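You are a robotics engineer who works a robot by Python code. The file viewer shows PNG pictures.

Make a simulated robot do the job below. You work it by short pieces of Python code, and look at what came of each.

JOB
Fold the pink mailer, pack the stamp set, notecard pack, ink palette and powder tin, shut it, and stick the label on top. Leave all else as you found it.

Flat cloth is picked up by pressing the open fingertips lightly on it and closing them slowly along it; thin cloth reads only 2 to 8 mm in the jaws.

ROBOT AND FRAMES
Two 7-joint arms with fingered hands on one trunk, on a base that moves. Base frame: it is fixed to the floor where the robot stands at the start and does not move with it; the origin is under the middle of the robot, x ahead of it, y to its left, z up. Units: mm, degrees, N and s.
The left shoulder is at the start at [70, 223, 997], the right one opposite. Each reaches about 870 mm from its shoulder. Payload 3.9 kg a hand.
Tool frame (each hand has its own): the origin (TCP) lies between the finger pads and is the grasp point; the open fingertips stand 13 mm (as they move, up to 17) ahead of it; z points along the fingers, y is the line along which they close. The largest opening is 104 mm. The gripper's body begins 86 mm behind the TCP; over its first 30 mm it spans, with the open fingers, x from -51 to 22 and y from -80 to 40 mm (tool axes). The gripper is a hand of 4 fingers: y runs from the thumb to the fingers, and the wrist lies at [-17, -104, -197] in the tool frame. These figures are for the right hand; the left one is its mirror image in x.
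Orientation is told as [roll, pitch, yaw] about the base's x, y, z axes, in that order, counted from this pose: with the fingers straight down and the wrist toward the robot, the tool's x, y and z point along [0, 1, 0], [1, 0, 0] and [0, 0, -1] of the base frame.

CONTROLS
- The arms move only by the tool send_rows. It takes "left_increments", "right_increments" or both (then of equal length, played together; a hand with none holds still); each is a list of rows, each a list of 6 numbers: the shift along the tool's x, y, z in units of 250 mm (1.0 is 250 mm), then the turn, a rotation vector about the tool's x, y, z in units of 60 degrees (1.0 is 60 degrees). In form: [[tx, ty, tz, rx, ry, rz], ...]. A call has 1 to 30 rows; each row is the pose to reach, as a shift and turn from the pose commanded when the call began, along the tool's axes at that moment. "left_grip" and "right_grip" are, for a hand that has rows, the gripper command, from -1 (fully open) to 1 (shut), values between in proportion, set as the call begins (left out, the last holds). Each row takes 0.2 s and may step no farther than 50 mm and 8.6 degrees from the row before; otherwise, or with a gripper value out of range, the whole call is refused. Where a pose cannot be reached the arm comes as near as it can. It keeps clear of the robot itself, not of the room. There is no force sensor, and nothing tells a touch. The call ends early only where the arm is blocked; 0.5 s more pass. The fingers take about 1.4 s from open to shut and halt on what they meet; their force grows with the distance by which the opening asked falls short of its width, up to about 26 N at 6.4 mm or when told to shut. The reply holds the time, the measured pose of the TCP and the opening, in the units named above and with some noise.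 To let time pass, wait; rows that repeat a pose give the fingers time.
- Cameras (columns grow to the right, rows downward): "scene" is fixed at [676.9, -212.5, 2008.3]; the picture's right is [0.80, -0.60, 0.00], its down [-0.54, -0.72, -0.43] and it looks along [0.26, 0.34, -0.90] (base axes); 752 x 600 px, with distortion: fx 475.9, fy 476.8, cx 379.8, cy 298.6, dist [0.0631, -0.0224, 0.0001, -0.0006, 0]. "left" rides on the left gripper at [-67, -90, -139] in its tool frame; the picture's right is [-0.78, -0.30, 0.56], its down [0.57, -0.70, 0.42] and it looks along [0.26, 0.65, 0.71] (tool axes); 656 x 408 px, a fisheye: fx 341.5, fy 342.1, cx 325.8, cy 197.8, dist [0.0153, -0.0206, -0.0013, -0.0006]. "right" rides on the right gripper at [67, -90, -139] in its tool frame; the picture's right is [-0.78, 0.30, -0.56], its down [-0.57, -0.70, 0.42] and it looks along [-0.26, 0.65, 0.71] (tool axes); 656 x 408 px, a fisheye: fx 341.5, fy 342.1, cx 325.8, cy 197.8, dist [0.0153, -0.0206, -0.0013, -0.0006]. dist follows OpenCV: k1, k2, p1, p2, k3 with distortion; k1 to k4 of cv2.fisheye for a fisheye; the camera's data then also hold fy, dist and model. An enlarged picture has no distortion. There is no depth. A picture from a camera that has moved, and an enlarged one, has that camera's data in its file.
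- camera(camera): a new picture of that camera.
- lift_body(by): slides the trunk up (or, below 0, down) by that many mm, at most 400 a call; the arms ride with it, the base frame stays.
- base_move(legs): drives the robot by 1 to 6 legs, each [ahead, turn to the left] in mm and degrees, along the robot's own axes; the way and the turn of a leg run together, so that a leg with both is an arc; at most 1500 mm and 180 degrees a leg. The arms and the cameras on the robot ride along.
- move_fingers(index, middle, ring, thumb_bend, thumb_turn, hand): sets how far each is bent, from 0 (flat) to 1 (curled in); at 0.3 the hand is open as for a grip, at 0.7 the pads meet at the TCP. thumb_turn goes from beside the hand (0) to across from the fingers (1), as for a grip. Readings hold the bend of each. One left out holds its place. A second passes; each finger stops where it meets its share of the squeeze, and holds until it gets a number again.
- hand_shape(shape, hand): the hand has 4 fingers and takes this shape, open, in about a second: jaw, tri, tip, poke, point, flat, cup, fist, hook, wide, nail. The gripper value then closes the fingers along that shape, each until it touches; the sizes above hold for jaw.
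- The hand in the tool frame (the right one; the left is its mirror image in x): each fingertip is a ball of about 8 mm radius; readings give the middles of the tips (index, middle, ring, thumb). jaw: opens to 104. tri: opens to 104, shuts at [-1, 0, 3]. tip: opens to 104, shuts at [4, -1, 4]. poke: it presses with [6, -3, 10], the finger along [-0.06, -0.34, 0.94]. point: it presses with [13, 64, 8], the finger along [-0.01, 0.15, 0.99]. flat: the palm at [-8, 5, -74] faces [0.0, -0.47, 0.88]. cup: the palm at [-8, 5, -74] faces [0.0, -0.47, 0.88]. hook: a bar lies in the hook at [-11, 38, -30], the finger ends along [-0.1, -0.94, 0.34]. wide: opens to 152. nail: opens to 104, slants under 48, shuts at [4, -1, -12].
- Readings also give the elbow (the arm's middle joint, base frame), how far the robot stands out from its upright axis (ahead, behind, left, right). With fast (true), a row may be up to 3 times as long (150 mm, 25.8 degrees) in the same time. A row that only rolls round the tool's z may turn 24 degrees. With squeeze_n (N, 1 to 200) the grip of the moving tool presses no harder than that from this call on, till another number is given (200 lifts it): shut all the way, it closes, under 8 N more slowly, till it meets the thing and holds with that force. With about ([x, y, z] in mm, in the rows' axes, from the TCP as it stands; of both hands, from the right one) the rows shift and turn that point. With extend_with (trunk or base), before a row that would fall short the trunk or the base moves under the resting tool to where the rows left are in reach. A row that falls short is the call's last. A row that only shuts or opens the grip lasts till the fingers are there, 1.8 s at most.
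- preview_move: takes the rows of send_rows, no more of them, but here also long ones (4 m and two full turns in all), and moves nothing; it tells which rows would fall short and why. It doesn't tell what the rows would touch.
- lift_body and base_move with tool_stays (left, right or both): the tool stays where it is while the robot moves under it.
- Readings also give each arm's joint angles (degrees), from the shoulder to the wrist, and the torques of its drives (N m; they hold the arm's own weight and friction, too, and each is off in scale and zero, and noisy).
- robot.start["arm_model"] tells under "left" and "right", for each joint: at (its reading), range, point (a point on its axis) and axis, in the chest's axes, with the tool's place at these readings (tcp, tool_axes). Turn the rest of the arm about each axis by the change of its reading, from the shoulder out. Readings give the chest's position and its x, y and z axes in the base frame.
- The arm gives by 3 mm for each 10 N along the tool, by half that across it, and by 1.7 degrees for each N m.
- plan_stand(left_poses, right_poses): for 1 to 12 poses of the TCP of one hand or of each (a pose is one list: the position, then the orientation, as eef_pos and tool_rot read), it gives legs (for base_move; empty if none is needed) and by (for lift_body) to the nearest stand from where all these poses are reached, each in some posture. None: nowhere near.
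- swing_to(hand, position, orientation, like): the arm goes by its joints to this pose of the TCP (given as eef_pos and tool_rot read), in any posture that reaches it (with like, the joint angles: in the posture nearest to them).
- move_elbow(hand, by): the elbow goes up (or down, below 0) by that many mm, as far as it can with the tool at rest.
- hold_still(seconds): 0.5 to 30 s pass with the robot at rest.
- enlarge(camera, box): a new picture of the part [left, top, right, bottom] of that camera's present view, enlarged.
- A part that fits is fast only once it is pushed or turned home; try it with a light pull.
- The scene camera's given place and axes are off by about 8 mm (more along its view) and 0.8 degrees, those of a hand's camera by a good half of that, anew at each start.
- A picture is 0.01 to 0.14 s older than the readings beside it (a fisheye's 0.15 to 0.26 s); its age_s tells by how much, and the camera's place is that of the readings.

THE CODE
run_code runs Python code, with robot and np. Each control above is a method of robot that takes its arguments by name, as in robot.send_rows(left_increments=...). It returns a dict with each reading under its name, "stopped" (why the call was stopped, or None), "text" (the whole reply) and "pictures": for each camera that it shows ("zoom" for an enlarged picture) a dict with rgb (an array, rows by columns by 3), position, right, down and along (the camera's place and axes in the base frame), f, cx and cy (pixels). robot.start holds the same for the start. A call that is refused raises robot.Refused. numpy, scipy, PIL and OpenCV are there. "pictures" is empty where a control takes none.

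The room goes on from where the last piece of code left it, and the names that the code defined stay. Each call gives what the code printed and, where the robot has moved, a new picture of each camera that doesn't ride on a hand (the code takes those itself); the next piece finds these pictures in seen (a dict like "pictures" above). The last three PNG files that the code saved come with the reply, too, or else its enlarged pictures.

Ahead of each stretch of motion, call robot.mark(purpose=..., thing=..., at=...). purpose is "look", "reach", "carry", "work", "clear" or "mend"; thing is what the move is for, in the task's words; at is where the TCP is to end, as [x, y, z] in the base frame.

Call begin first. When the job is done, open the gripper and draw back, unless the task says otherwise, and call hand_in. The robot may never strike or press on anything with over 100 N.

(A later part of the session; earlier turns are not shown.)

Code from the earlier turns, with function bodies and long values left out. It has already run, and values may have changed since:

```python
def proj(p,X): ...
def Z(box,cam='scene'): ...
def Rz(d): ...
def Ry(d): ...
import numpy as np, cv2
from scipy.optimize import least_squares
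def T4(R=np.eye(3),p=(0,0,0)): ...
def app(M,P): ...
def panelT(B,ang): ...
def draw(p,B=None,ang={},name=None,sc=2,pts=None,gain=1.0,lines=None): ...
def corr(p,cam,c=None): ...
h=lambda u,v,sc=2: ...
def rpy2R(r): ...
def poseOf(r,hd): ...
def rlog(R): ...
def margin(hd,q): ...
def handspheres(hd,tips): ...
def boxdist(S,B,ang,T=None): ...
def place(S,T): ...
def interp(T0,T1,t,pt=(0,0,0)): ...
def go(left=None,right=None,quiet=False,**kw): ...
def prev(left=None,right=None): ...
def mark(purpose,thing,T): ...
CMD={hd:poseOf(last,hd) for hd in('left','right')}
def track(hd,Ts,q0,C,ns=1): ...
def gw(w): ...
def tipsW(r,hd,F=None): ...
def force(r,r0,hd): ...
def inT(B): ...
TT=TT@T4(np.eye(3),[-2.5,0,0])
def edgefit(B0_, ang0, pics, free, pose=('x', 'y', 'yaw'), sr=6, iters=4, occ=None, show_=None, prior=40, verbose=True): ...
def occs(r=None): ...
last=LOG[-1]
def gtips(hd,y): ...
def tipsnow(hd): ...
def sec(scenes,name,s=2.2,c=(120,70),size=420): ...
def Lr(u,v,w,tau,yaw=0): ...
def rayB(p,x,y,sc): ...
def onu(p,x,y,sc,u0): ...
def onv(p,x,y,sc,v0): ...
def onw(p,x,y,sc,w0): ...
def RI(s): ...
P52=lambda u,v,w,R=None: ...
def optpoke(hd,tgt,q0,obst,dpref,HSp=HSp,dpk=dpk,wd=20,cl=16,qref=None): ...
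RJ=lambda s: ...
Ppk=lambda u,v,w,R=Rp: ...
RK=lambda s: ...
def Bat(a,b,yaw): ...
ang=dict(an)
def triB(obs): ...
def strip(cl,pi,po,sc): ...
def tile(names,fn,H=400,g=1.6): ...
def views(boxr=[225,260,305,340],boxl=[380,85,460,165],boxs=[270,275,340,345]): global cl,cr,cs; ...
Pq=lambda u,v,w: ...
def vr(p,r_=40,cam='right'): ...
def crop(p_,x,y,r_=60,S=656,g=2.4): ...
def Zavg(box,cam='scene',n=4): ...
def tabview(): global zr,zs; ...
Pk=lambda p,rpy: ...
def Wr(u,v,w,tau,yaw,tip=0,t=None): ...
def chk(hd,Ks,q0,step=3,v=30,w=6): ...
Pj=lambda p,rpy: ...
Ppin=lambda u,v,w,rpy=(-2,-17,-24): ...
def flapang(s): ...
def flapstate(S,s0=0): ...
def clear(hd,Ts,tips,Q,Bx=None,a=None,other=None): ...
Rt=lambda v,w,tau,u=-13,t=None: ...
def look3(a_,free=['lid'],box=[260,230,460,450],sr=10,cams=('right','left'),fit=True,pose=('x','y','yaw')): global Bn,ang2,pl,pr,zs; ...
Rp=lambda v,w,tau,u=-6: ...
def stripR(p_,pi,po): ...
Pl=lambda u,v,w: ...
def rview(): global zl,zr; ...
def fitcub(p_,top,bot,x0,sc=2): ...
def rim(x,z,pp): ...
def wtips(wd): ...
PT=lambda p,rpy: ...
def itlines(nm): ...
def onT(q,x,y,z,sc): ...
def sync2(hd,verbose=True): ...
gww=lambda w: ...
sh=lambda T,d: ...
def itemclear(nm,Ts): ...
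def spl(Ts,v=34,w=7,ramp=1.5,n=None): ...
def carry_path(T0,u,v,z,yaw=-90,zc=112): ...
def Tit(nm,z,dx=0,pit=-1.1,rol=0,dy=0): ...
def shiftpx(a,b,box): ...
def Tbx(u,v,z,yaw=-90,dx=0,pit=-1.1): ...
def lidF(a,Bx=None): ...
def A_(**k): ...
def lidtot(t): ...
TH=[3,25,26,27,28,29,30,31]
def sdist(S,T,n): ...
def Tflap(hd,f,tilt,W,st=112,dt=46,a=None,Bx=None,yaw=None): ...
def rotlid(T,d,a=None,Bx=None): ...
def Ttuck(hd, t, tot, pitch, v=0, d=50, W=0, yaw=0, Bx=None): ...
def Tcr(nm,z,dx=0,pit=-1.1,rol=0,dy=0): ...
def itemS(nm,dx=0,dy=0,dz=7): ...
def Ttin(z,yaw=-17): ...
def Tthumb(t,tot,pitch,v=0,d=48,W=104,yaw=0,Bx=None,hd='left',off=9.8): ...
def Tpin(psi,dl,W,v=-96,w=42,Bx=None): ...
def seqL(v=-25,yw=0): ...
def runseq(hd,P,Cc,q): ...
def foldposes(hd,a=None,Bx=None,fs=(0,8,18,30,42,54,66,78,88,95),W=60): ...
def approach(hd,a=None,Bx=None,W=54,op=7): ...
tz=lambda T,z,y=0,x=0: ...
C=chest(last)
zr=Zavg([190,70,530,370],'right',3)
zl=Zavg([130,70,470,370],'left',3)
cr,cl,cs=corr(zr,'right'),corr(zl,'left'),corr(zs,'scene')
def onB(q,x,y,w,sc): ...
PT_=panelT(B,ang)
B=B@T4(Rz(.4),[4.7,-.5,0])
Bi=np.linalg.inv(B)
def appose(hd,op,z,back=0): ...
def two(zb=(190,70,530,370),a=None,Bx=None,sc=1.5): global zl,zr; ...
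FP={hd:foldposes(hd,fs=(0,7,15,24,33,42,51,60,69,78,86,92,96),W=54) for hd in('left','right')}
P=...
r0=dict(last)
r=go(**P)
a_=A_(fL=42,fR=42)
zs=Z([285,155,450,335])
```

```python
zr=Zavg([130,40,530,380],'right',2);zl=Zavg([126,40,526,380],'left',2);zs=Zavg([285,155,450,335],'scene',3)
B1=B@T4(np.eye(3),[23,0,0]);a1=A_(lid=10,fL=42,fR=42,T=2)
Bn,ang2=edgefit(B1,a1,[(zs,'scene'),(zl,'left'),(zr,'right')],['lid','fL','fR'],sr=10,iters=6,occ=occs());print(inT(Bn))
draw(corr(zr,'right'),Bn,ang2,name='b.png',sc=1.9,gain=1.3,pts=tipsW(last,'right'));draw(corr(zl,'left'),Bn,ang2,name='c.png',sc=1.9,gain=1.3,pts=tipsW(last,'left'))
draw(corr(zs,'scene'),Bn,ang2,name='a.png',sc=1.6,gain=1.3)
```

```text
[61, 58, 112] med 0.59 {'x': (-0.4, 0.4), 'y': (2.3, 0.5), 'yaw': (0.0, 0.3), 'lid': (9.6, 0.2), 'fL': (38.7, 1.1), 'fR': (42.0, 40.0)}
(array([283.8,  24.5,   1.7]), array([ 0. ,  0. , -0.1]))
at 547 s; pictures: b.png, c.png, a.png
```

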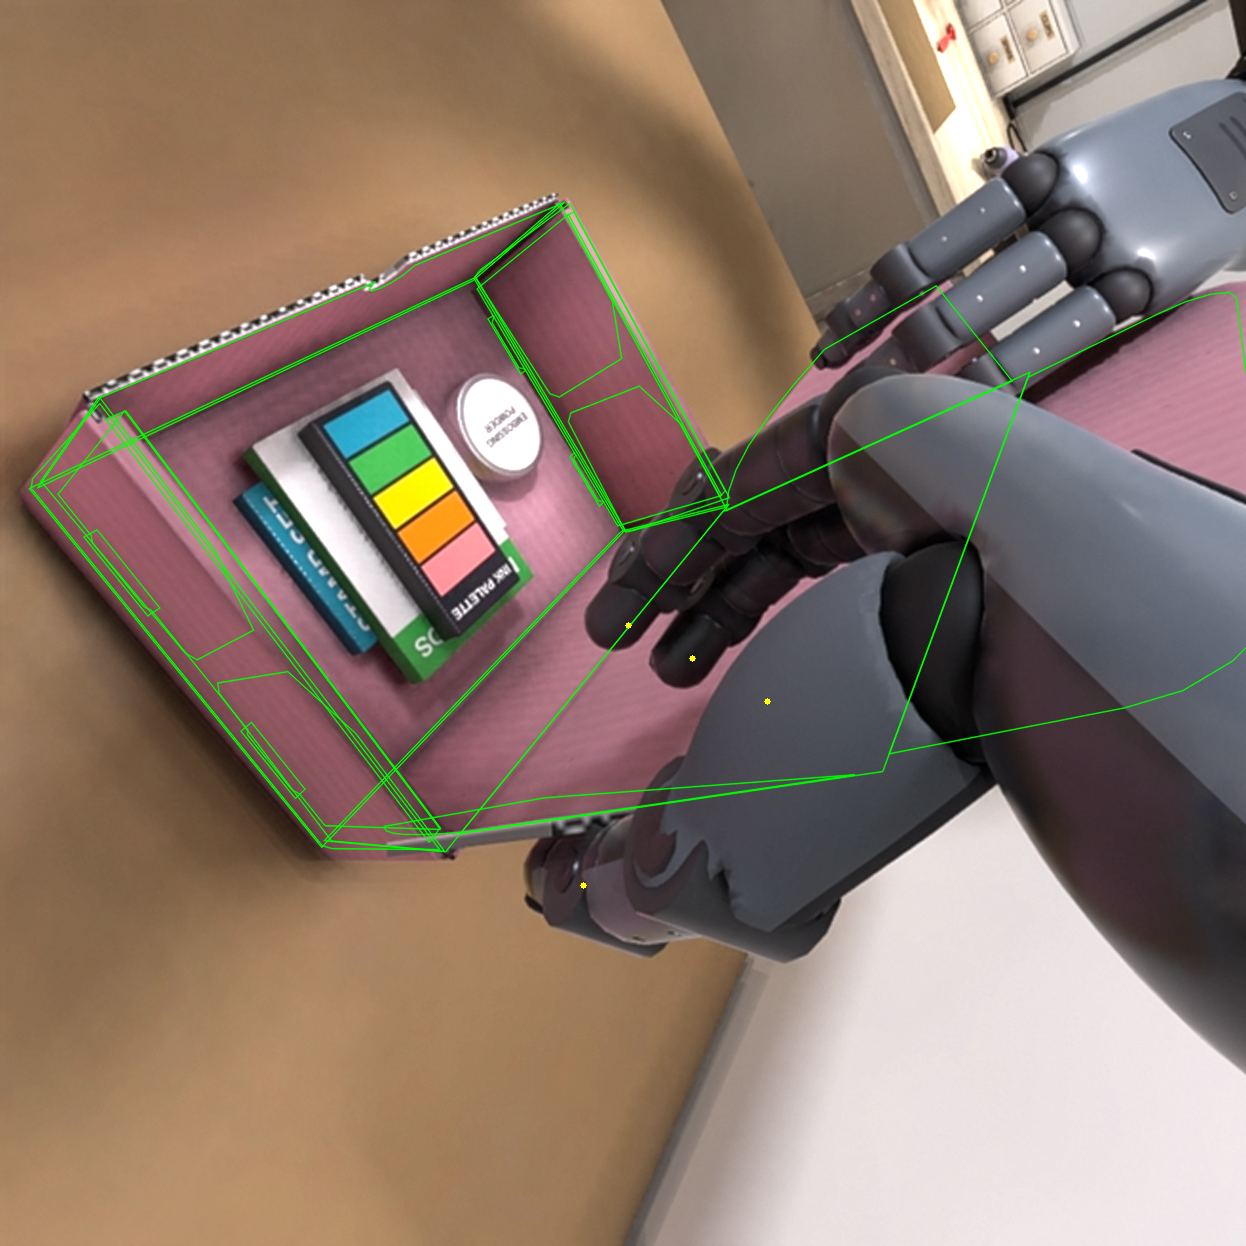

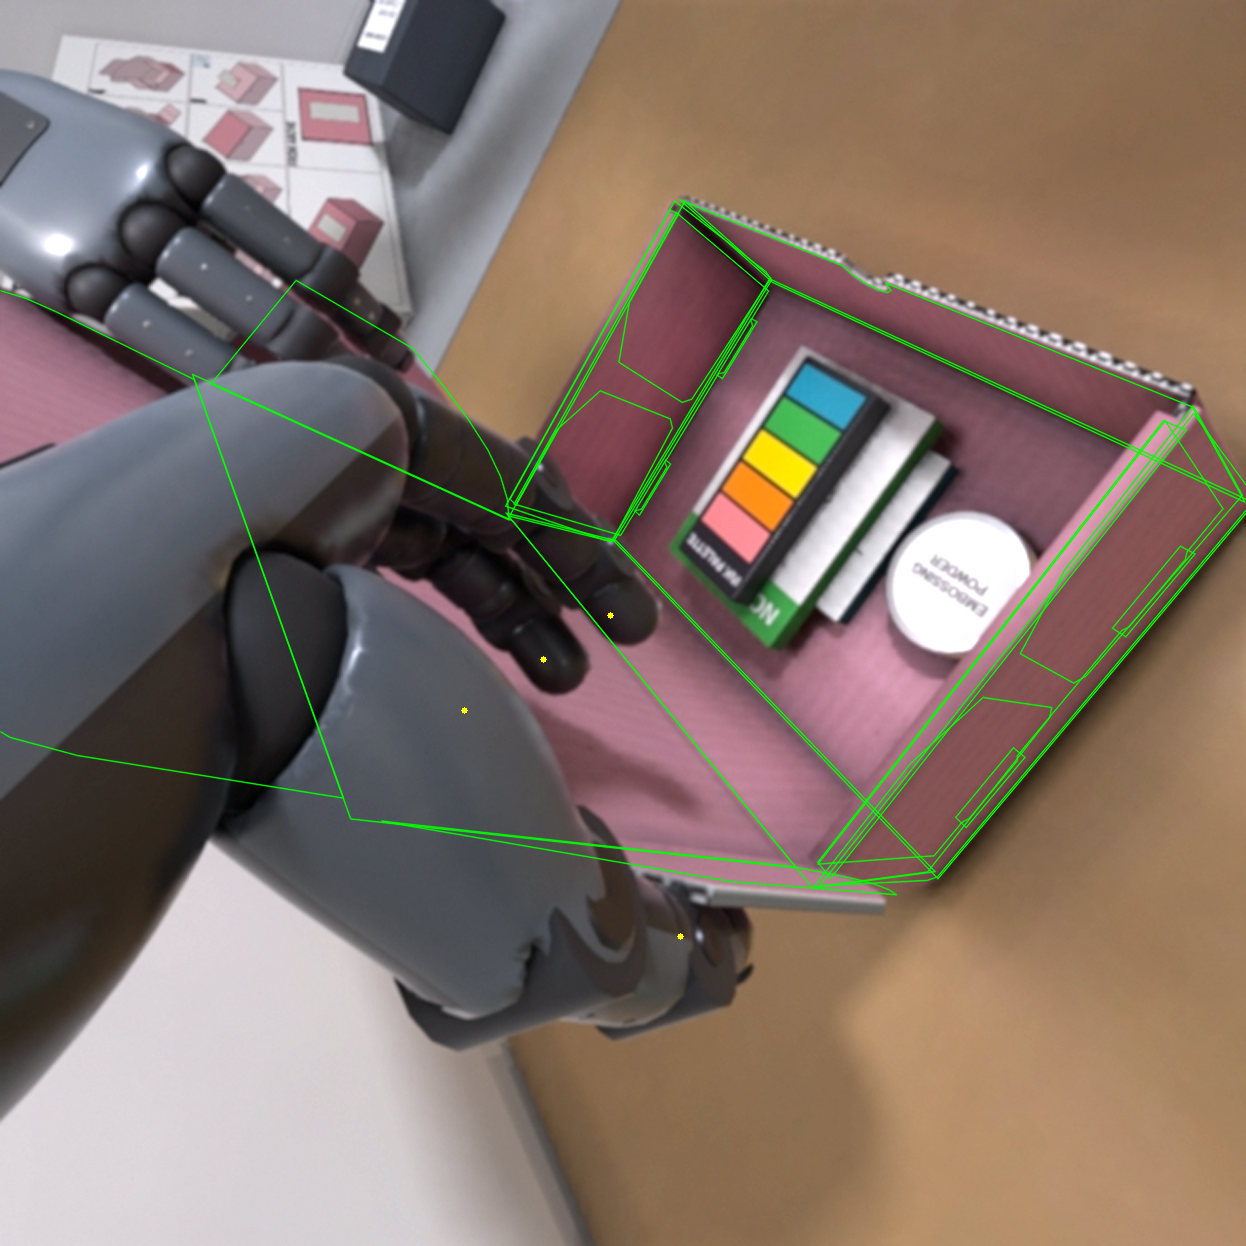

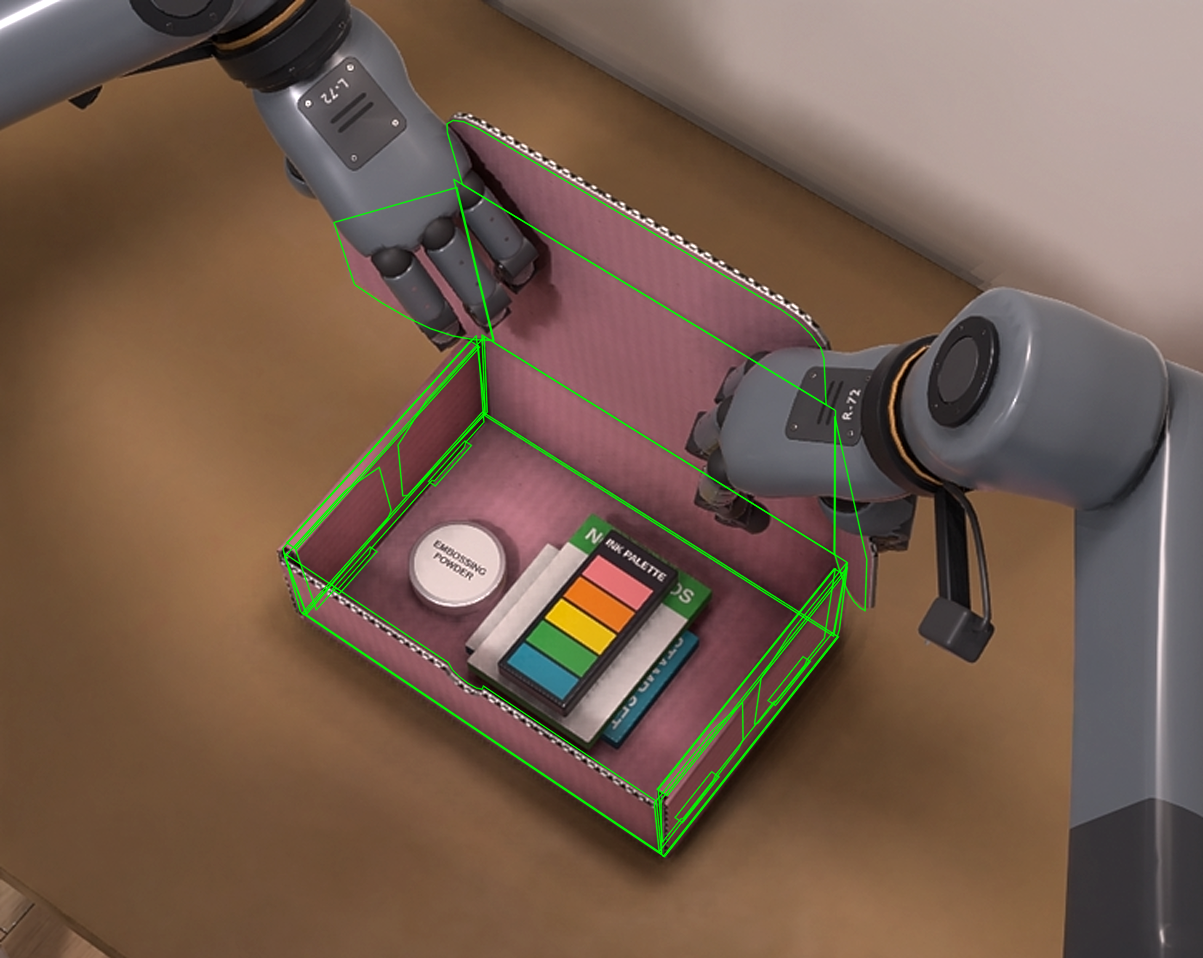

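```python
B=Bn.copy();Bi=np.linalg.inv(B);ang.update(lid=9.6,fL=39,fR=39)
L=lidF(ang);Li=np.linalg.inv(L)
for hd in('left','right'):
    X=app(Li,tipsW(last,hd));R=Li[:3,:3]@poseOf(last,hd)[:3,:3];print(hd,X.round(1).tolist(),'tilt',np.degrees(np.arctan2(R[0,2],-R[2,2])).round(1))
    S=place(handspheres(hd,np.array(last[hd+'_fingertips'])),poseOf(last,hd));D=boxdist(S,B,ang);print('  ',sorted((round(D[n].min(),1),n,int(D[n].argmin())) for n in D)[:3])
def fold2(hd,fs=(46,54,62,70,78,85,91,95,97)):
    return [Tflap(hd,f,np.interp(f,[46,97],[11,14]),54,st=np.interp(f,[46,97],[110,105]),dt=47) for f in fs]
FP={hd:fold2(hd) for hd in('left','right')}
for T,y,HS,a in FP['left']:
    S=place(HS,T);D=boxdist(S,B,a);X=app(Li,S[:,:3]);rest=[i for i in range(len(S)) if i not in TH]
    print(f"f{a['fL']}: y{y:.0f} T{D['T'].min():.0f}({D['T'].argmin()}) fl{D['fL'][rest].min():.0f} th{np.array(TH)[D['fL'][TH].argmin()]} ring",X[2].round(),f"vmin{(X[:,1]-S[:,3]).min():.0f} thumb",X[3].round())
P={hd:[x[0] for x in FP[hd]] for hd in FP}
for hd in P:
    Q,E=track(hd,P[hd],last[hd+'_joint angles'],C);print(hd,E.max(),min(margin(hd,q) for q in Q),[(round(float(np.linalg.norm(rlog(a[:3,:3].T@b[:3,:3]))),1),round(float(np.linalg.norm(a[:3,3]-b[:3,3])),1)) for a,b in zip([CMD[hd]]+P[hd],P[hd])])
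```

```text
left [[-45.5, 84.3, 104.6], [-27.1, 79.2, 108.9], [-6.4, 75.5, 116.4], [-19.6, 150.9, 111.8]] tilt 9.8
   [(np.float64(-6.2), 'T', 45), (np.float64(-2.4), 'lid', 2), (np.float64(-0.7), 'fL', 30)]
right [[-42.6, -94.6, 104.0], [-24.8, -86.1, 107.0], [-4.4, -80.6, 114.8], [-17.9, -151.8, 109.9]] tilt 10.1
   [(np.float64(-5.0), 'T', 45), (np.float64(-4.4), 'lid', 2), (np.float64(1.3), 'fR', 30)]
f46: y101 T0(45) fl29 th30 ring [ -9.  73. 115.] vmin45 thumb [-27. 150. 110.]
f54: y97 T3(45) fl31 th3 ring [ -9.  70. 116.] vmin40 thumb [-32. 145. 109.]
f62: y93 T5(21) fl34 th3 ring [ -9.  67. 116.] vmin36 thumb [-37. 140. 108.]
f70: y90 T5(21) fl38 th3 ring [ -9.  64. 117.] vmin31 thumb [-41. 135. 108.]
f78: y87 T5(21) fl42 th3 ring [ -9.  59. 117.] vmin25 thumb [-44. 129. 107.]
f85: y85 T4(21) fl46 th3 ring [ -9.  55. 117.] vmin20 thumb [-46. 124. 106.]
f91: y84 T4(21) fl50 th3 ring [ -9.  51. 117.] vmin16 thumb [-47. 119. 106.]
f95: y84 T5(21) fl52 th3 ring [ -9.  48. 117.] vmin13 thumb [-48. 115. 105.]
f97: y83 T5(21) fl52 th3 ring [ -9.  46. 117.] vmin11 thumb [-48. 114. 105.]
left 1.1709505832655796e-06 34.317035298320874 [(3.7, 5.5), (4.3, 5.6), (3.7, 5.6), (3.3, 5.8), (2.7, 6.1), (1.8, 5.5), (1.1, 4.9), (0.5, 3.3), (0.2, 1.7)]
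right 1.474109049789229e-06 43.05737791950153 [(3.7, 8.3), (4.3, 5.6), (3.7, 5.6), (3.3, 5.8), (2.7, 6.1), (1.8, 5.5), (1.1, 4.9), (0.5, 3.3), (0.2, 1.7)]
at 547 s; pictures: none, as the robot has not moved
```

```python
P={hd:[sh(x[0],[2,0,0]) for x in FP[hd][:-1]] for hd in FP}
r=go(**P)
print(force(r,r0,'left').round(1),force(r,r0,'right').round(1))
def fit3(a1,free,B1=None,sr=8,sbox=(285,155,450,335),cams=('scene','left','right'),pose=('x','y','yaw')):
    global zr,zl,zs,Bn,ang2
    zr=Zavg([130,40,530,400],'right',2);zl=Zavg([126,40,526,400],'left',2);zs=Zavg(list(sbox),'scene',2)
    pics=[(p,c) for p,c in [(zs,'scene'),(zl,'left'),(zr,'right')] if c in cams]
    Bn,ang2=edgefit(B if B1 is None else B1,a1,pics,free,pose=pose,sr=sr,iters=6,occ=occs());print(inT(Bn))
    draw(corr(zs,'scene'),Bn,ang2,name='a.png',sc=1.5,gain=1.3)
    draw(corr(zr,'right'),Bn,ang2,name='b.png',sc=1.6,gain=1.3,pts=tipsW(last,'right'));draw(corr(zl,'left'),Bn,ang2,name='c.png',sc=1.6,gain=1.3,pts=tipsW(last,'left'))
fit3(A_(fL=93,fR=93,lid=9),['lid','fL','fR'])
```

```text
t 548.7 stopped None chest [495.7, 105.2, 1207.1]
left table [315.9 103.5 176.6] [ 19.4  -1.9 -84.2] err(table) [ 0.9 -0.5  0.2] rot [0.2 0.  0.1] w 53.8
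   q [37.9, 53.0, -30.9, 109.0, 78.5, -65.1, -44.5] tau [14.74, 4.83, 8.09, 4.95, -0.22, 1.14, 0.24] 
   tips [[-9.4, 34.4, 5.0], [10.1, 34.6, 3.9], [33.9, 35.4, -0.4], [0.0, -36.0, 2.6]] [0.49, 0.49, 0.49, 0.5, 1.0]
right table [315.2 -56.  176.8] [-19.4  -1.8  83.8] err(table) [ 0.6 -0.8  0.4] rot [ 0.3 -0.  -0.1] w 47.9
   q [54.1, 46.5, -46.8, 85.8, -95.4, 56.4, 128.0] tau [21.17, 4.47, 12.02, 2.64, 1.65, -0.61, 0.04] 
   tips [[9.7, 29.7, 4.7], [-11.0, 30.1, 3.9], [-32.9, 24.1, -0.3], [-1.3, -36.6, 2.7]] [0.53, 0.53, 0.57, 0.49, 1.0]
[-3.1  4.8  1.1] [-1.1 -4.3  0.7]
[49, 25, 89] med 1.02 {'x': (-5.8, 2.9), 'y': (-4.5, 0.5), 'yaw': (-0.8, 0.7), 'lid': (7.9, 0.8), 'fL': (81.3, 13.7), 'fR': (93.0, 40.0)}
(array([278. ,  20. ,   1.7]), array([ 0. ,  0. , -0.9]))
at 549 s; pictures: scene, a.png, b.png, c.png
```

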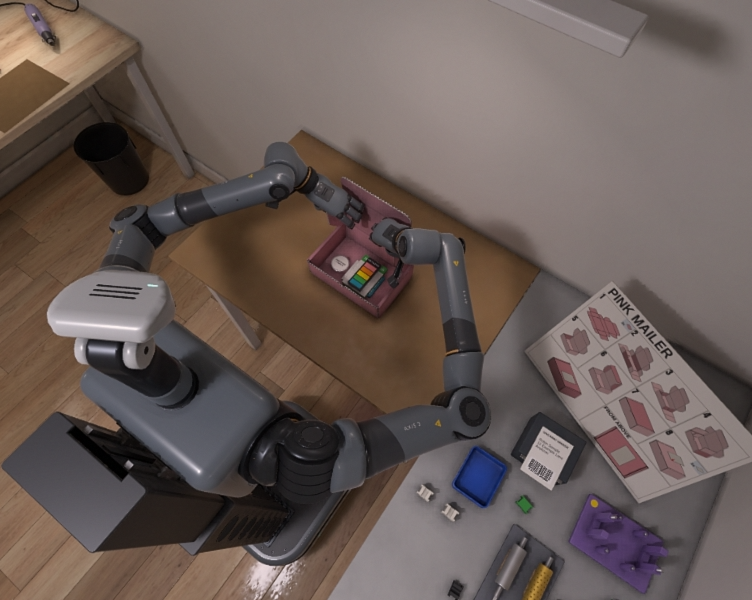

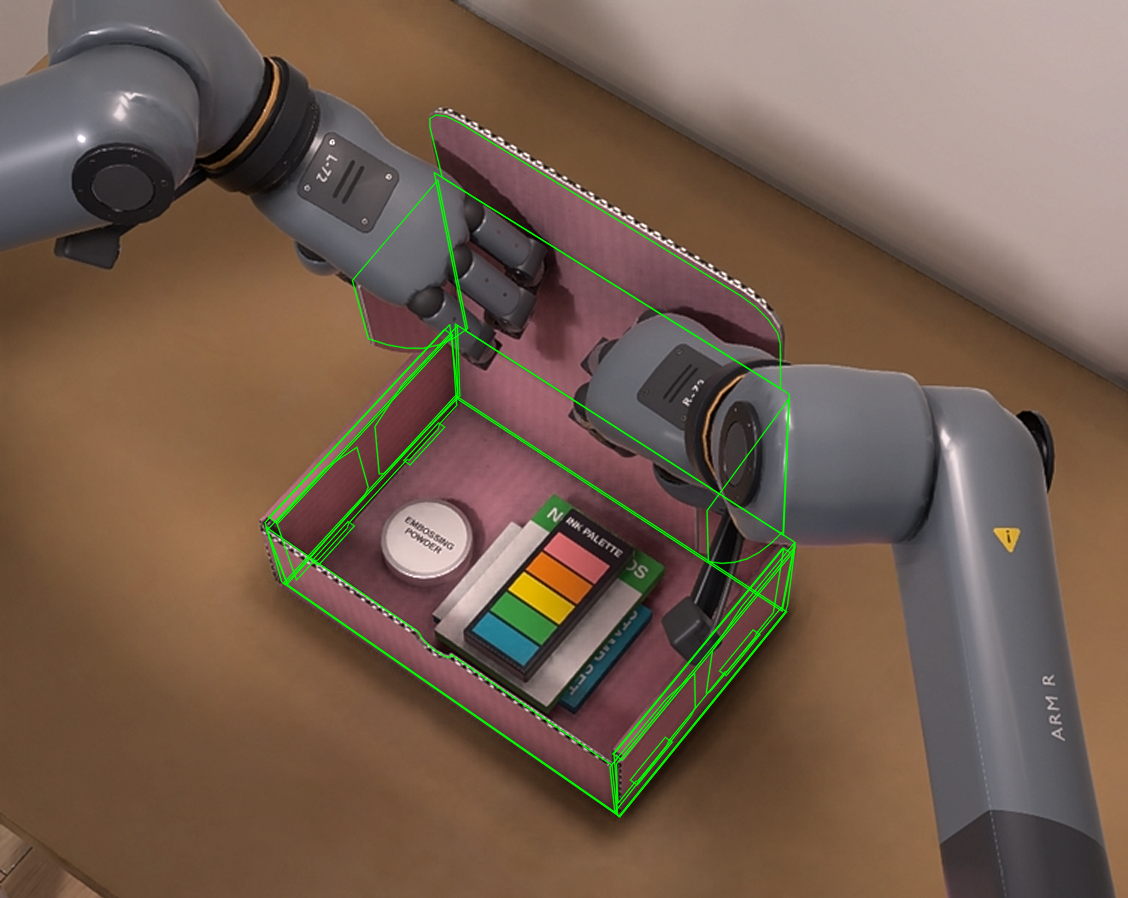

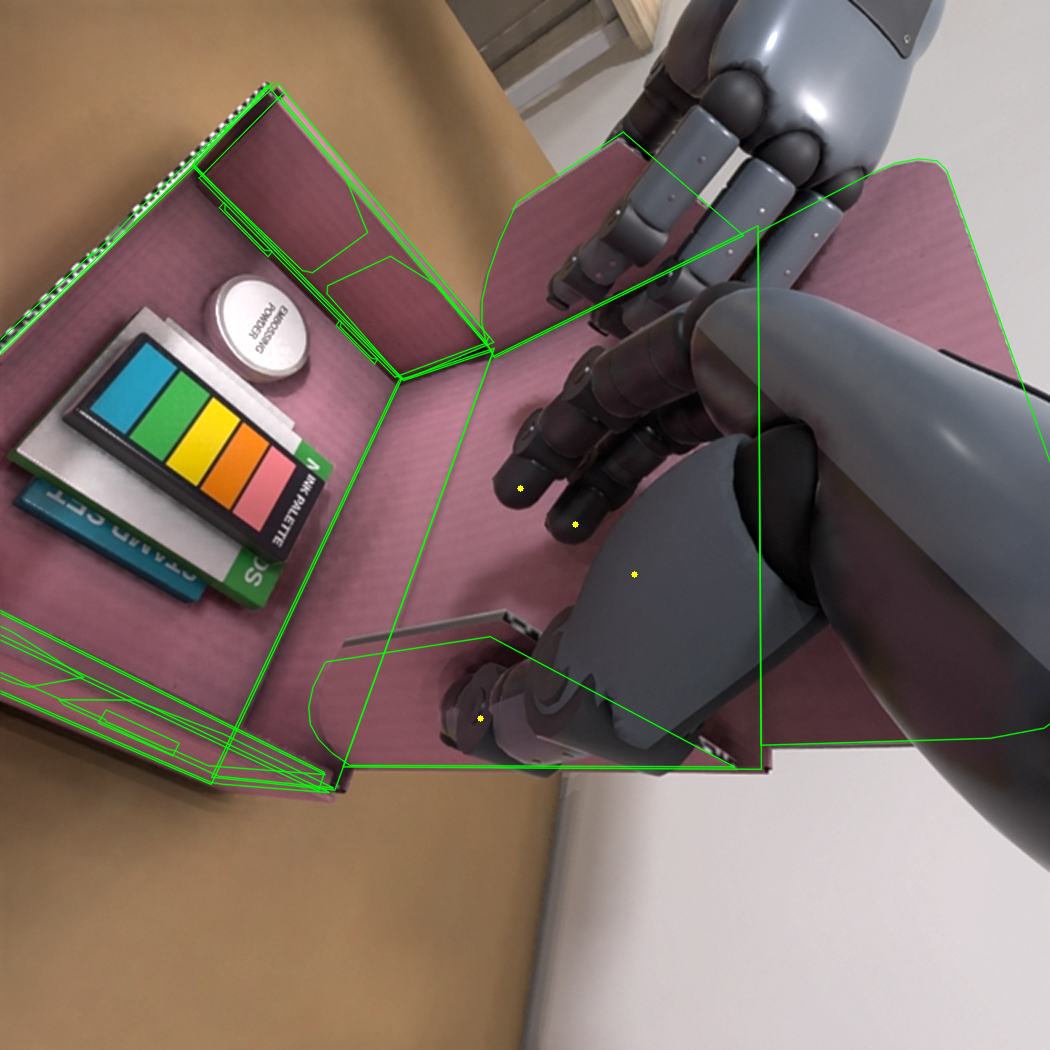

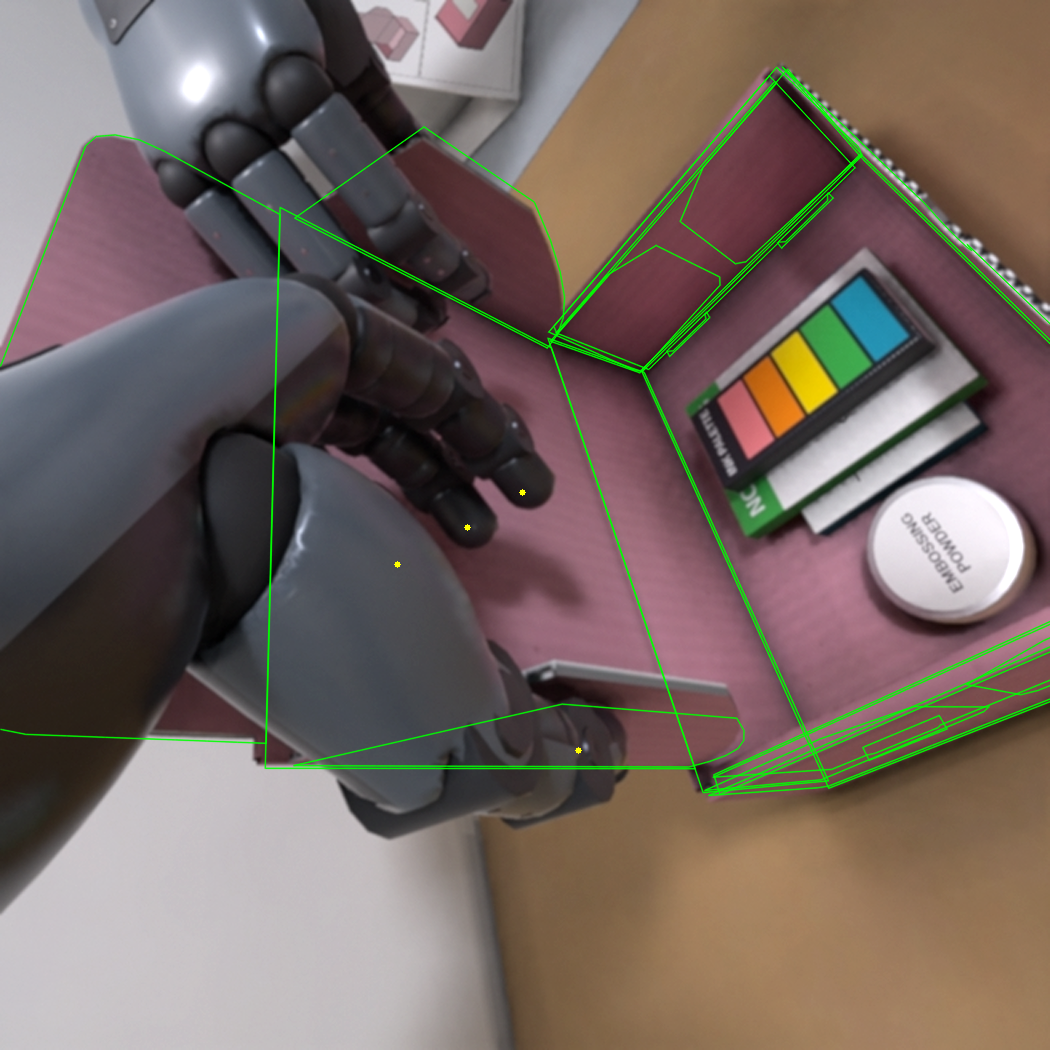

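```python
def ptfit(obs,a0,free,B0=None,hoff=True):
    B0=B if B0 is None else B0
    def mk(x):
        a=dict(a0);a.update(zip(free,x[3:]));return B0@T4(Rz(x[2]),[x[0],x[1],0]),a
    def res(x):
        Bx,a=mk(x);T=panelT(Bx,a);o=[]
        for p,c,sc,L_ in obs:
            q=corr(p,c);k=q['f']/341.5;d={'right':(-1.9,-1.9),'left':(1.3,-3.),'scene':(0,0)}[c] if hoff else (0,0)
            for n,xy,uv in L_:
                X=app(T[n],[xy[0],xy[1],-.8]);mm=np.linalg.norm(X-q['position'])/q['f']
                o+=list((proj(q,X)[0]+np.array(d)*k-np.array(h(*uv,sc)))*mm*(.5 if c=='scene' else 1))
        return np.array(o)
    s=least_squares(res,[0,0,0]+[a0[k] for k in free],loss='soft_l1',f_scale=1.5);Bx,a=mk(s.x)
    print(inT(Bx),{k:round(float(a[k]),1) for k in free},'res',np.round(s.fun,1).tolist());return Bx,a
obs=[(zr,'right',1.6,[('fR',(276,-172.7),(505,613)),('fR',(218.5,-172.7),(344,643)),('lid',(304.7,-109.7),(768,768)),('B',(151,-117.5),(340,790)),('fL',(276,172.7),(620,137)),('fL',(218.5,172.7),(514,208)),('F',(-151,117.5),(268,84))]),
(zl,'left',1.6,[('fL',(276,172.7),(553,664)),('fL',(218.5,172.7),(726,688)),('lid',(304.7,109.7),(260,760)),('B',(151,117.5),(703,793)),('fR',(276,-172.7),(421,133)),('fR',(218.5,-172.7),(531,203)),('F',(-151,-117.5),(783,66))]),
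(zs,'scene',1.5,[('F',(-151,117.5),(262,525)),('F',(-151,-117.5),(618,762)),('fL',(276,172.7),(355,283)),('fL',(218.5,172.7),(374,343)),('fR',(276,-172.7),(698,508)),('fR',(218.5,-172.7),(702,563))])]
Bn,ang2=ptfit(obs,A_(fL=90,fR=95),['lid','fL','fR','F','B'])
Bn,ang2=ptfit(obs,A_(fL=90,fR=95),['lid','fL','fR'])
L=lidF(ang2,Bn);Li=np.linalg.inv(L)
for hd in('left','right'): print(hd,app(Li,tipsW(last,hd)).round(1).tolist())
```

```text
(array([287.2,  20. ,   1.7]), array([ 0. ,  0. , -0.7])) {'lid': 1.5, 'fL': 87.7, 'fR': 98.4, 'F': 81.6, 'B': 92.0} res [-0.4, 0.8, -1.6, 0.2, -0.9, 0.4, -1.2, -1.1, -0.1, -0.1, -1.0, -0.9, 0.2, -1.0, -0.4, 0.9, -0.3, -0.0, 0.4, 2.0, -0.5, -1.5, 0.5, 0.2, 1.4, 1.8, -0.8, -0.0, 1.5, 0.3, -0.9, 0.2, 2.0, 0.2, 1.0, -0.2, 1.0, -2.1, 0.3, -3.0]
(array([279.9,  20.1,   1.7]), array([ 0. ,  0. , -0.6])) {'lid': 7.7, 'fL': 87.7, 'fR': 98.3} res [-0.4, 1.0, -1.5, 0.4, -1.0, 0.3, -0.9, -1.0, -0.3, 0.1, -1.1, -0.6, 0.3, -1.9, -0.3, 1.0, -0.3, 0.1, 0.5, 2.2, -0.7, -1.3, 0.6, 0.6, 1.4, 2.2, -0.9, -0.9, 1.3, 0.3, -1.0, 0.2, 2.0, 0.2, 1.1, -0.2, 1.0, -2.1, 0.4, -3.1]
left [[-45.5, 48.6, 99.8], [-27.1, 50.7, 106.2], [-5.5, 52.7, 116.8], [-45.3, 119.6, 102.8]]
right [[-45.8, -45.2, 100.0], [-26.1, -46.9, 106.4], [-6.9, -55.0, 116.2], [-42.3, -112.3, 103.2]]
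at 549 s; pictures: none, as the robot has not moved
```

```python
B=Bn.copy();Bi=np.linalg.inv(B);ang.update({k:float(ang2[k]) for k in('lid','fL','fR')})
def Tpinch(hd,f,tilt,st=104,dt=47,a=None,Bx=None):
    sg=1 if hd=='left' else -1;L=lidF(ang if a is None else a,Bx);c,s=np.cos(np.radians(f)),np.sin(np.radians(f))
    R=Rz(sg*(f-90))@Ry(-tilt)@rpy2R([0,0,-sg*90]);p=np.array([-dt*s,sg*(109.7+dt*c),st])
    return L@T4(R,p-R@np.array([0,-.5,3.]))
PP={hd:Tpinch(hd,94.5,15) for hd in('left','right')}
for hd in PP:
    S=place(handspheres(hd,gtips(hd,9.5)),PP[hd]);D=boxdist(S,B,A_(fL=94.5,fR=94.5));print(hd,sorted((round(D[n].min(),1),n,int(D[n].argmin())) for n in D)[:4],app(Bi,PP[hd][:3,3]).round(1),app(Bi,CMD[hd][:3,3]).round(1),rlog(CMD[hd][:3,:3].T@PP[hd][:3,:3]).round(1))
P={hd:[interp(CMD[hd],PP[hd],t) for t in (.2,.42,.64,.85,1,1,1)] for hd in PP}
r=go(**P,left_grip=1,right_grip=1,squeeze_n=14)
print(force(r,r0,'left').round(1),force(r,r0,'right').round(1))
fit3(A_(fL=94,fR=94),['lid'])
```

```text
left [(np.float64(0.2), 'fL', 3), (np.float64(8.5), 'lid', 23), (np.float64(11.5), 'T', 21), (np.float64(89.8), 'iL', 0)] [ 29.2 105.5 175.2] [ 34.1  84.3 174.7] [ 1.1 -0.8  2.6]
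right [(np.float64(0.2), 'fR', 3), (np.float64(8.5), 'lid', 23), (np.float64(11.5), 'T', 21), (np.float64(90.0), 'iR', 0)] [  29.2 -105.5  175.2] [ 35.5 -74.9 174.7] [ 1.4  0.7 -1.6]
t 550.6 stopped None chest [496.0, 105.2, 1207.1]
left table [311.5 124.8 176.1] [ 18.4  -0.3 -86.2] err(table) [ 1.2 -0.4 -0.8] rot [-0.  -0.3 -0. ] w 20.7
   q [37.6, 55.0, -29.5, 108.0, 82.2, -67.6, -48.7] tau [14.4, 6.41, 8.46, 3.99, -0.22, 0.72, 0.09] 
   tips [[-6.6, 8.7, 3.6], [11.4, 7.1, 3.9], [30.1, 8.9, 0.6], [0.6, -36.7, 3.0]] [0.69, 0.7, 0.69, 0.56, 1.0]
right table [308.2 -86.1 178.6] [-18.5  -0.4  85. ] err(table) [ 0.2 -0.4  1.7] rot [-0.2  0.2 -0.1] w 13.0
   q [52.2, 50.4, -45.5, 87.7, -92.4, 58.6, 124.8] tau [20.94, 6.49, 13.0, 1.87, 1.32, -0.51, 0.02] 
   tips [[8.0, 9.2, 3.6], [-10.8, 13.7, 3.4], [-30.7, 12.0, 0.8], [1.3, -8.9, 0.6]] [0.7, 0.67, 0.67, 0.65, 1.0]
[-2.2  2.3  1. ] [-1.5 -1.  -1. ]
[72, 36, 68] med 0.43 {'x': (-8.4, 1.8), 'y': (7.7, 0.5), 'yaw': (-1.1, 0.4), 'lid': (5.7, 0.5)}
(array([271.6,  27.9,   1.7]), array([ 0. ,  0. , -1.7]))
at 551 s; pictures: scene, a.png, b.png, c.png
```

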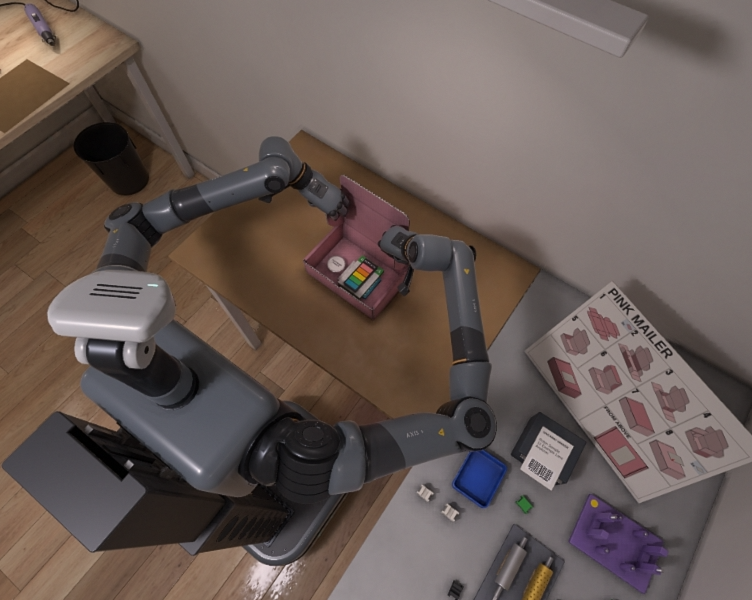

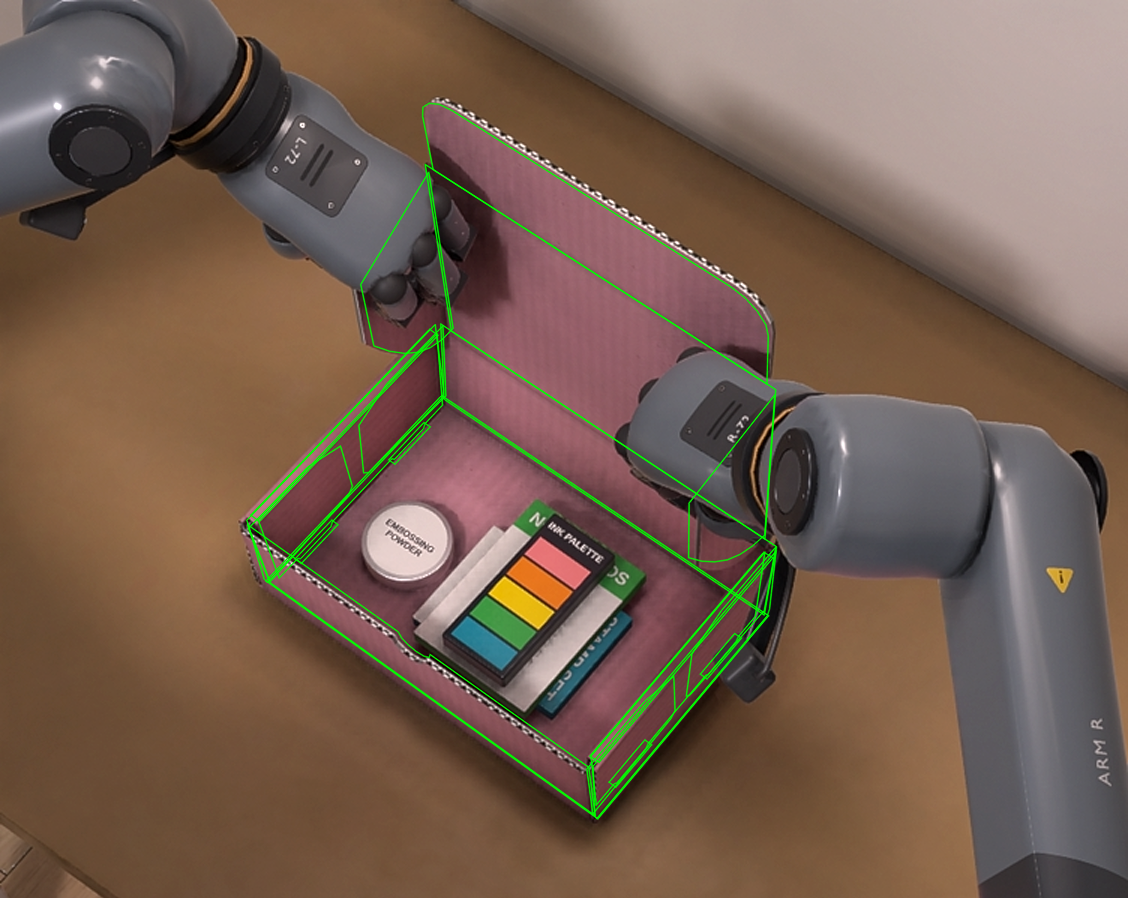

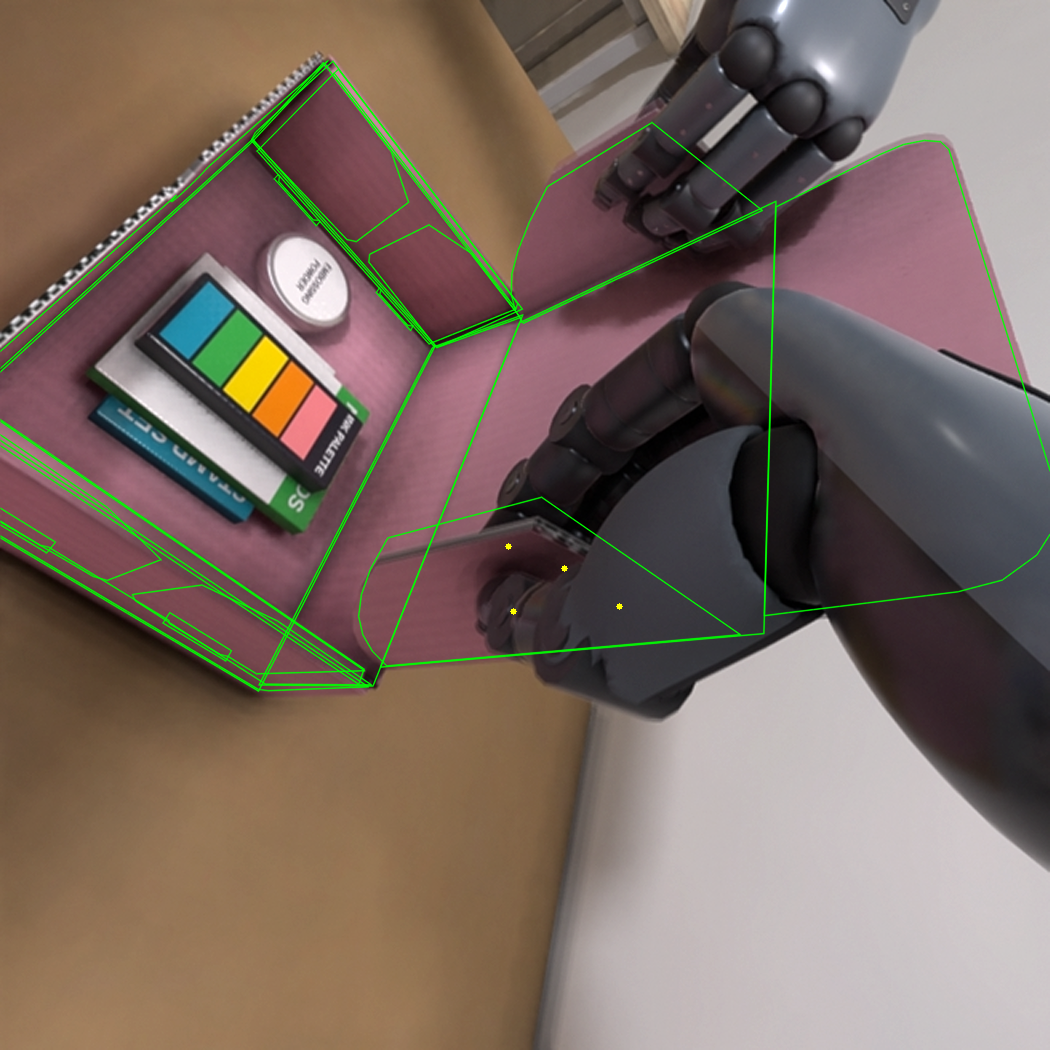

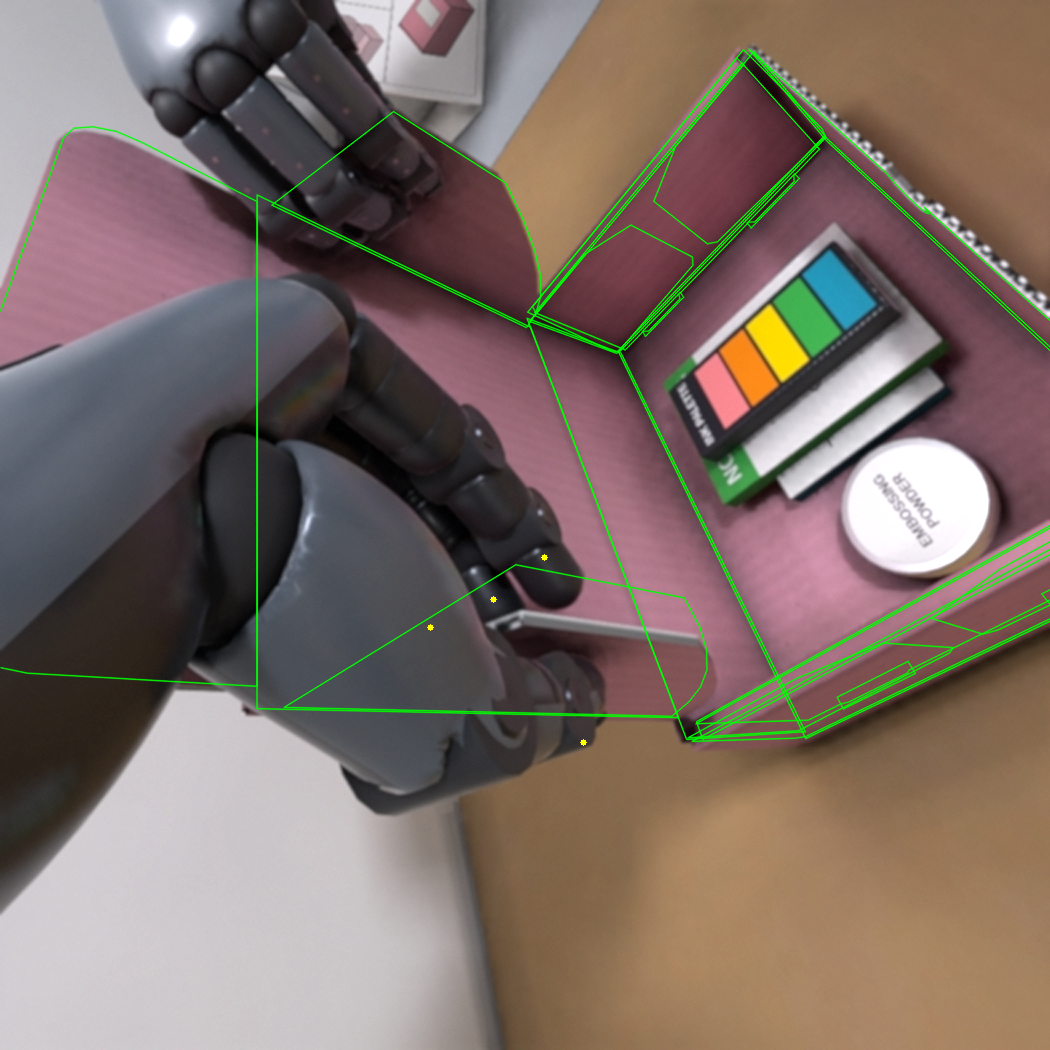

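```python
print(tipsnow('left').round(1).tolist(),tipsnow('right').round(1).tolist())
fit3(A_(fL=92,fR=92,lid=6),['lid'],B1=Bn)
print(tipsnow('left').round(1).tolist(),tipsnow('right').round(1).tolist())
```

```text
[[-6.5, -1.1, 1.9], [10.9, 0.8, 1.4], [29.9, 2.2, 0.5], [0.2, -17.0, 0.9]] [[7.2, 7.9, 1.7], [-11.5, 11.3, 2.7], [-29.8, 11.0, -0.6], [-0.1, -8.8, 0.9]]
[65, 37, 67] med 0.47 {'x': (-0.8, 2.5), 'y': (-0.1, 0.5), 'yaw': (-0.1, 0.4), 'lid': (5.5, 0.7)}
(array([270.8,  27.8,   1.7]), array([ 0. ,  0. , -1.9]))
[[-6.5, -1.1, 1.9], [10.9, 0.8, 1.4], [29.9, 2.2, 0.5], [0.2, -17.0, 0.9]] [[7.2, 7.9, 1.7], [-11.5, 11.3, 2.7], [-29.8, 11.0, -0.6], [-0.1, -8.8, 0.9]]
at 551 s; pictures: scene, a.png, b.png, c.png
```

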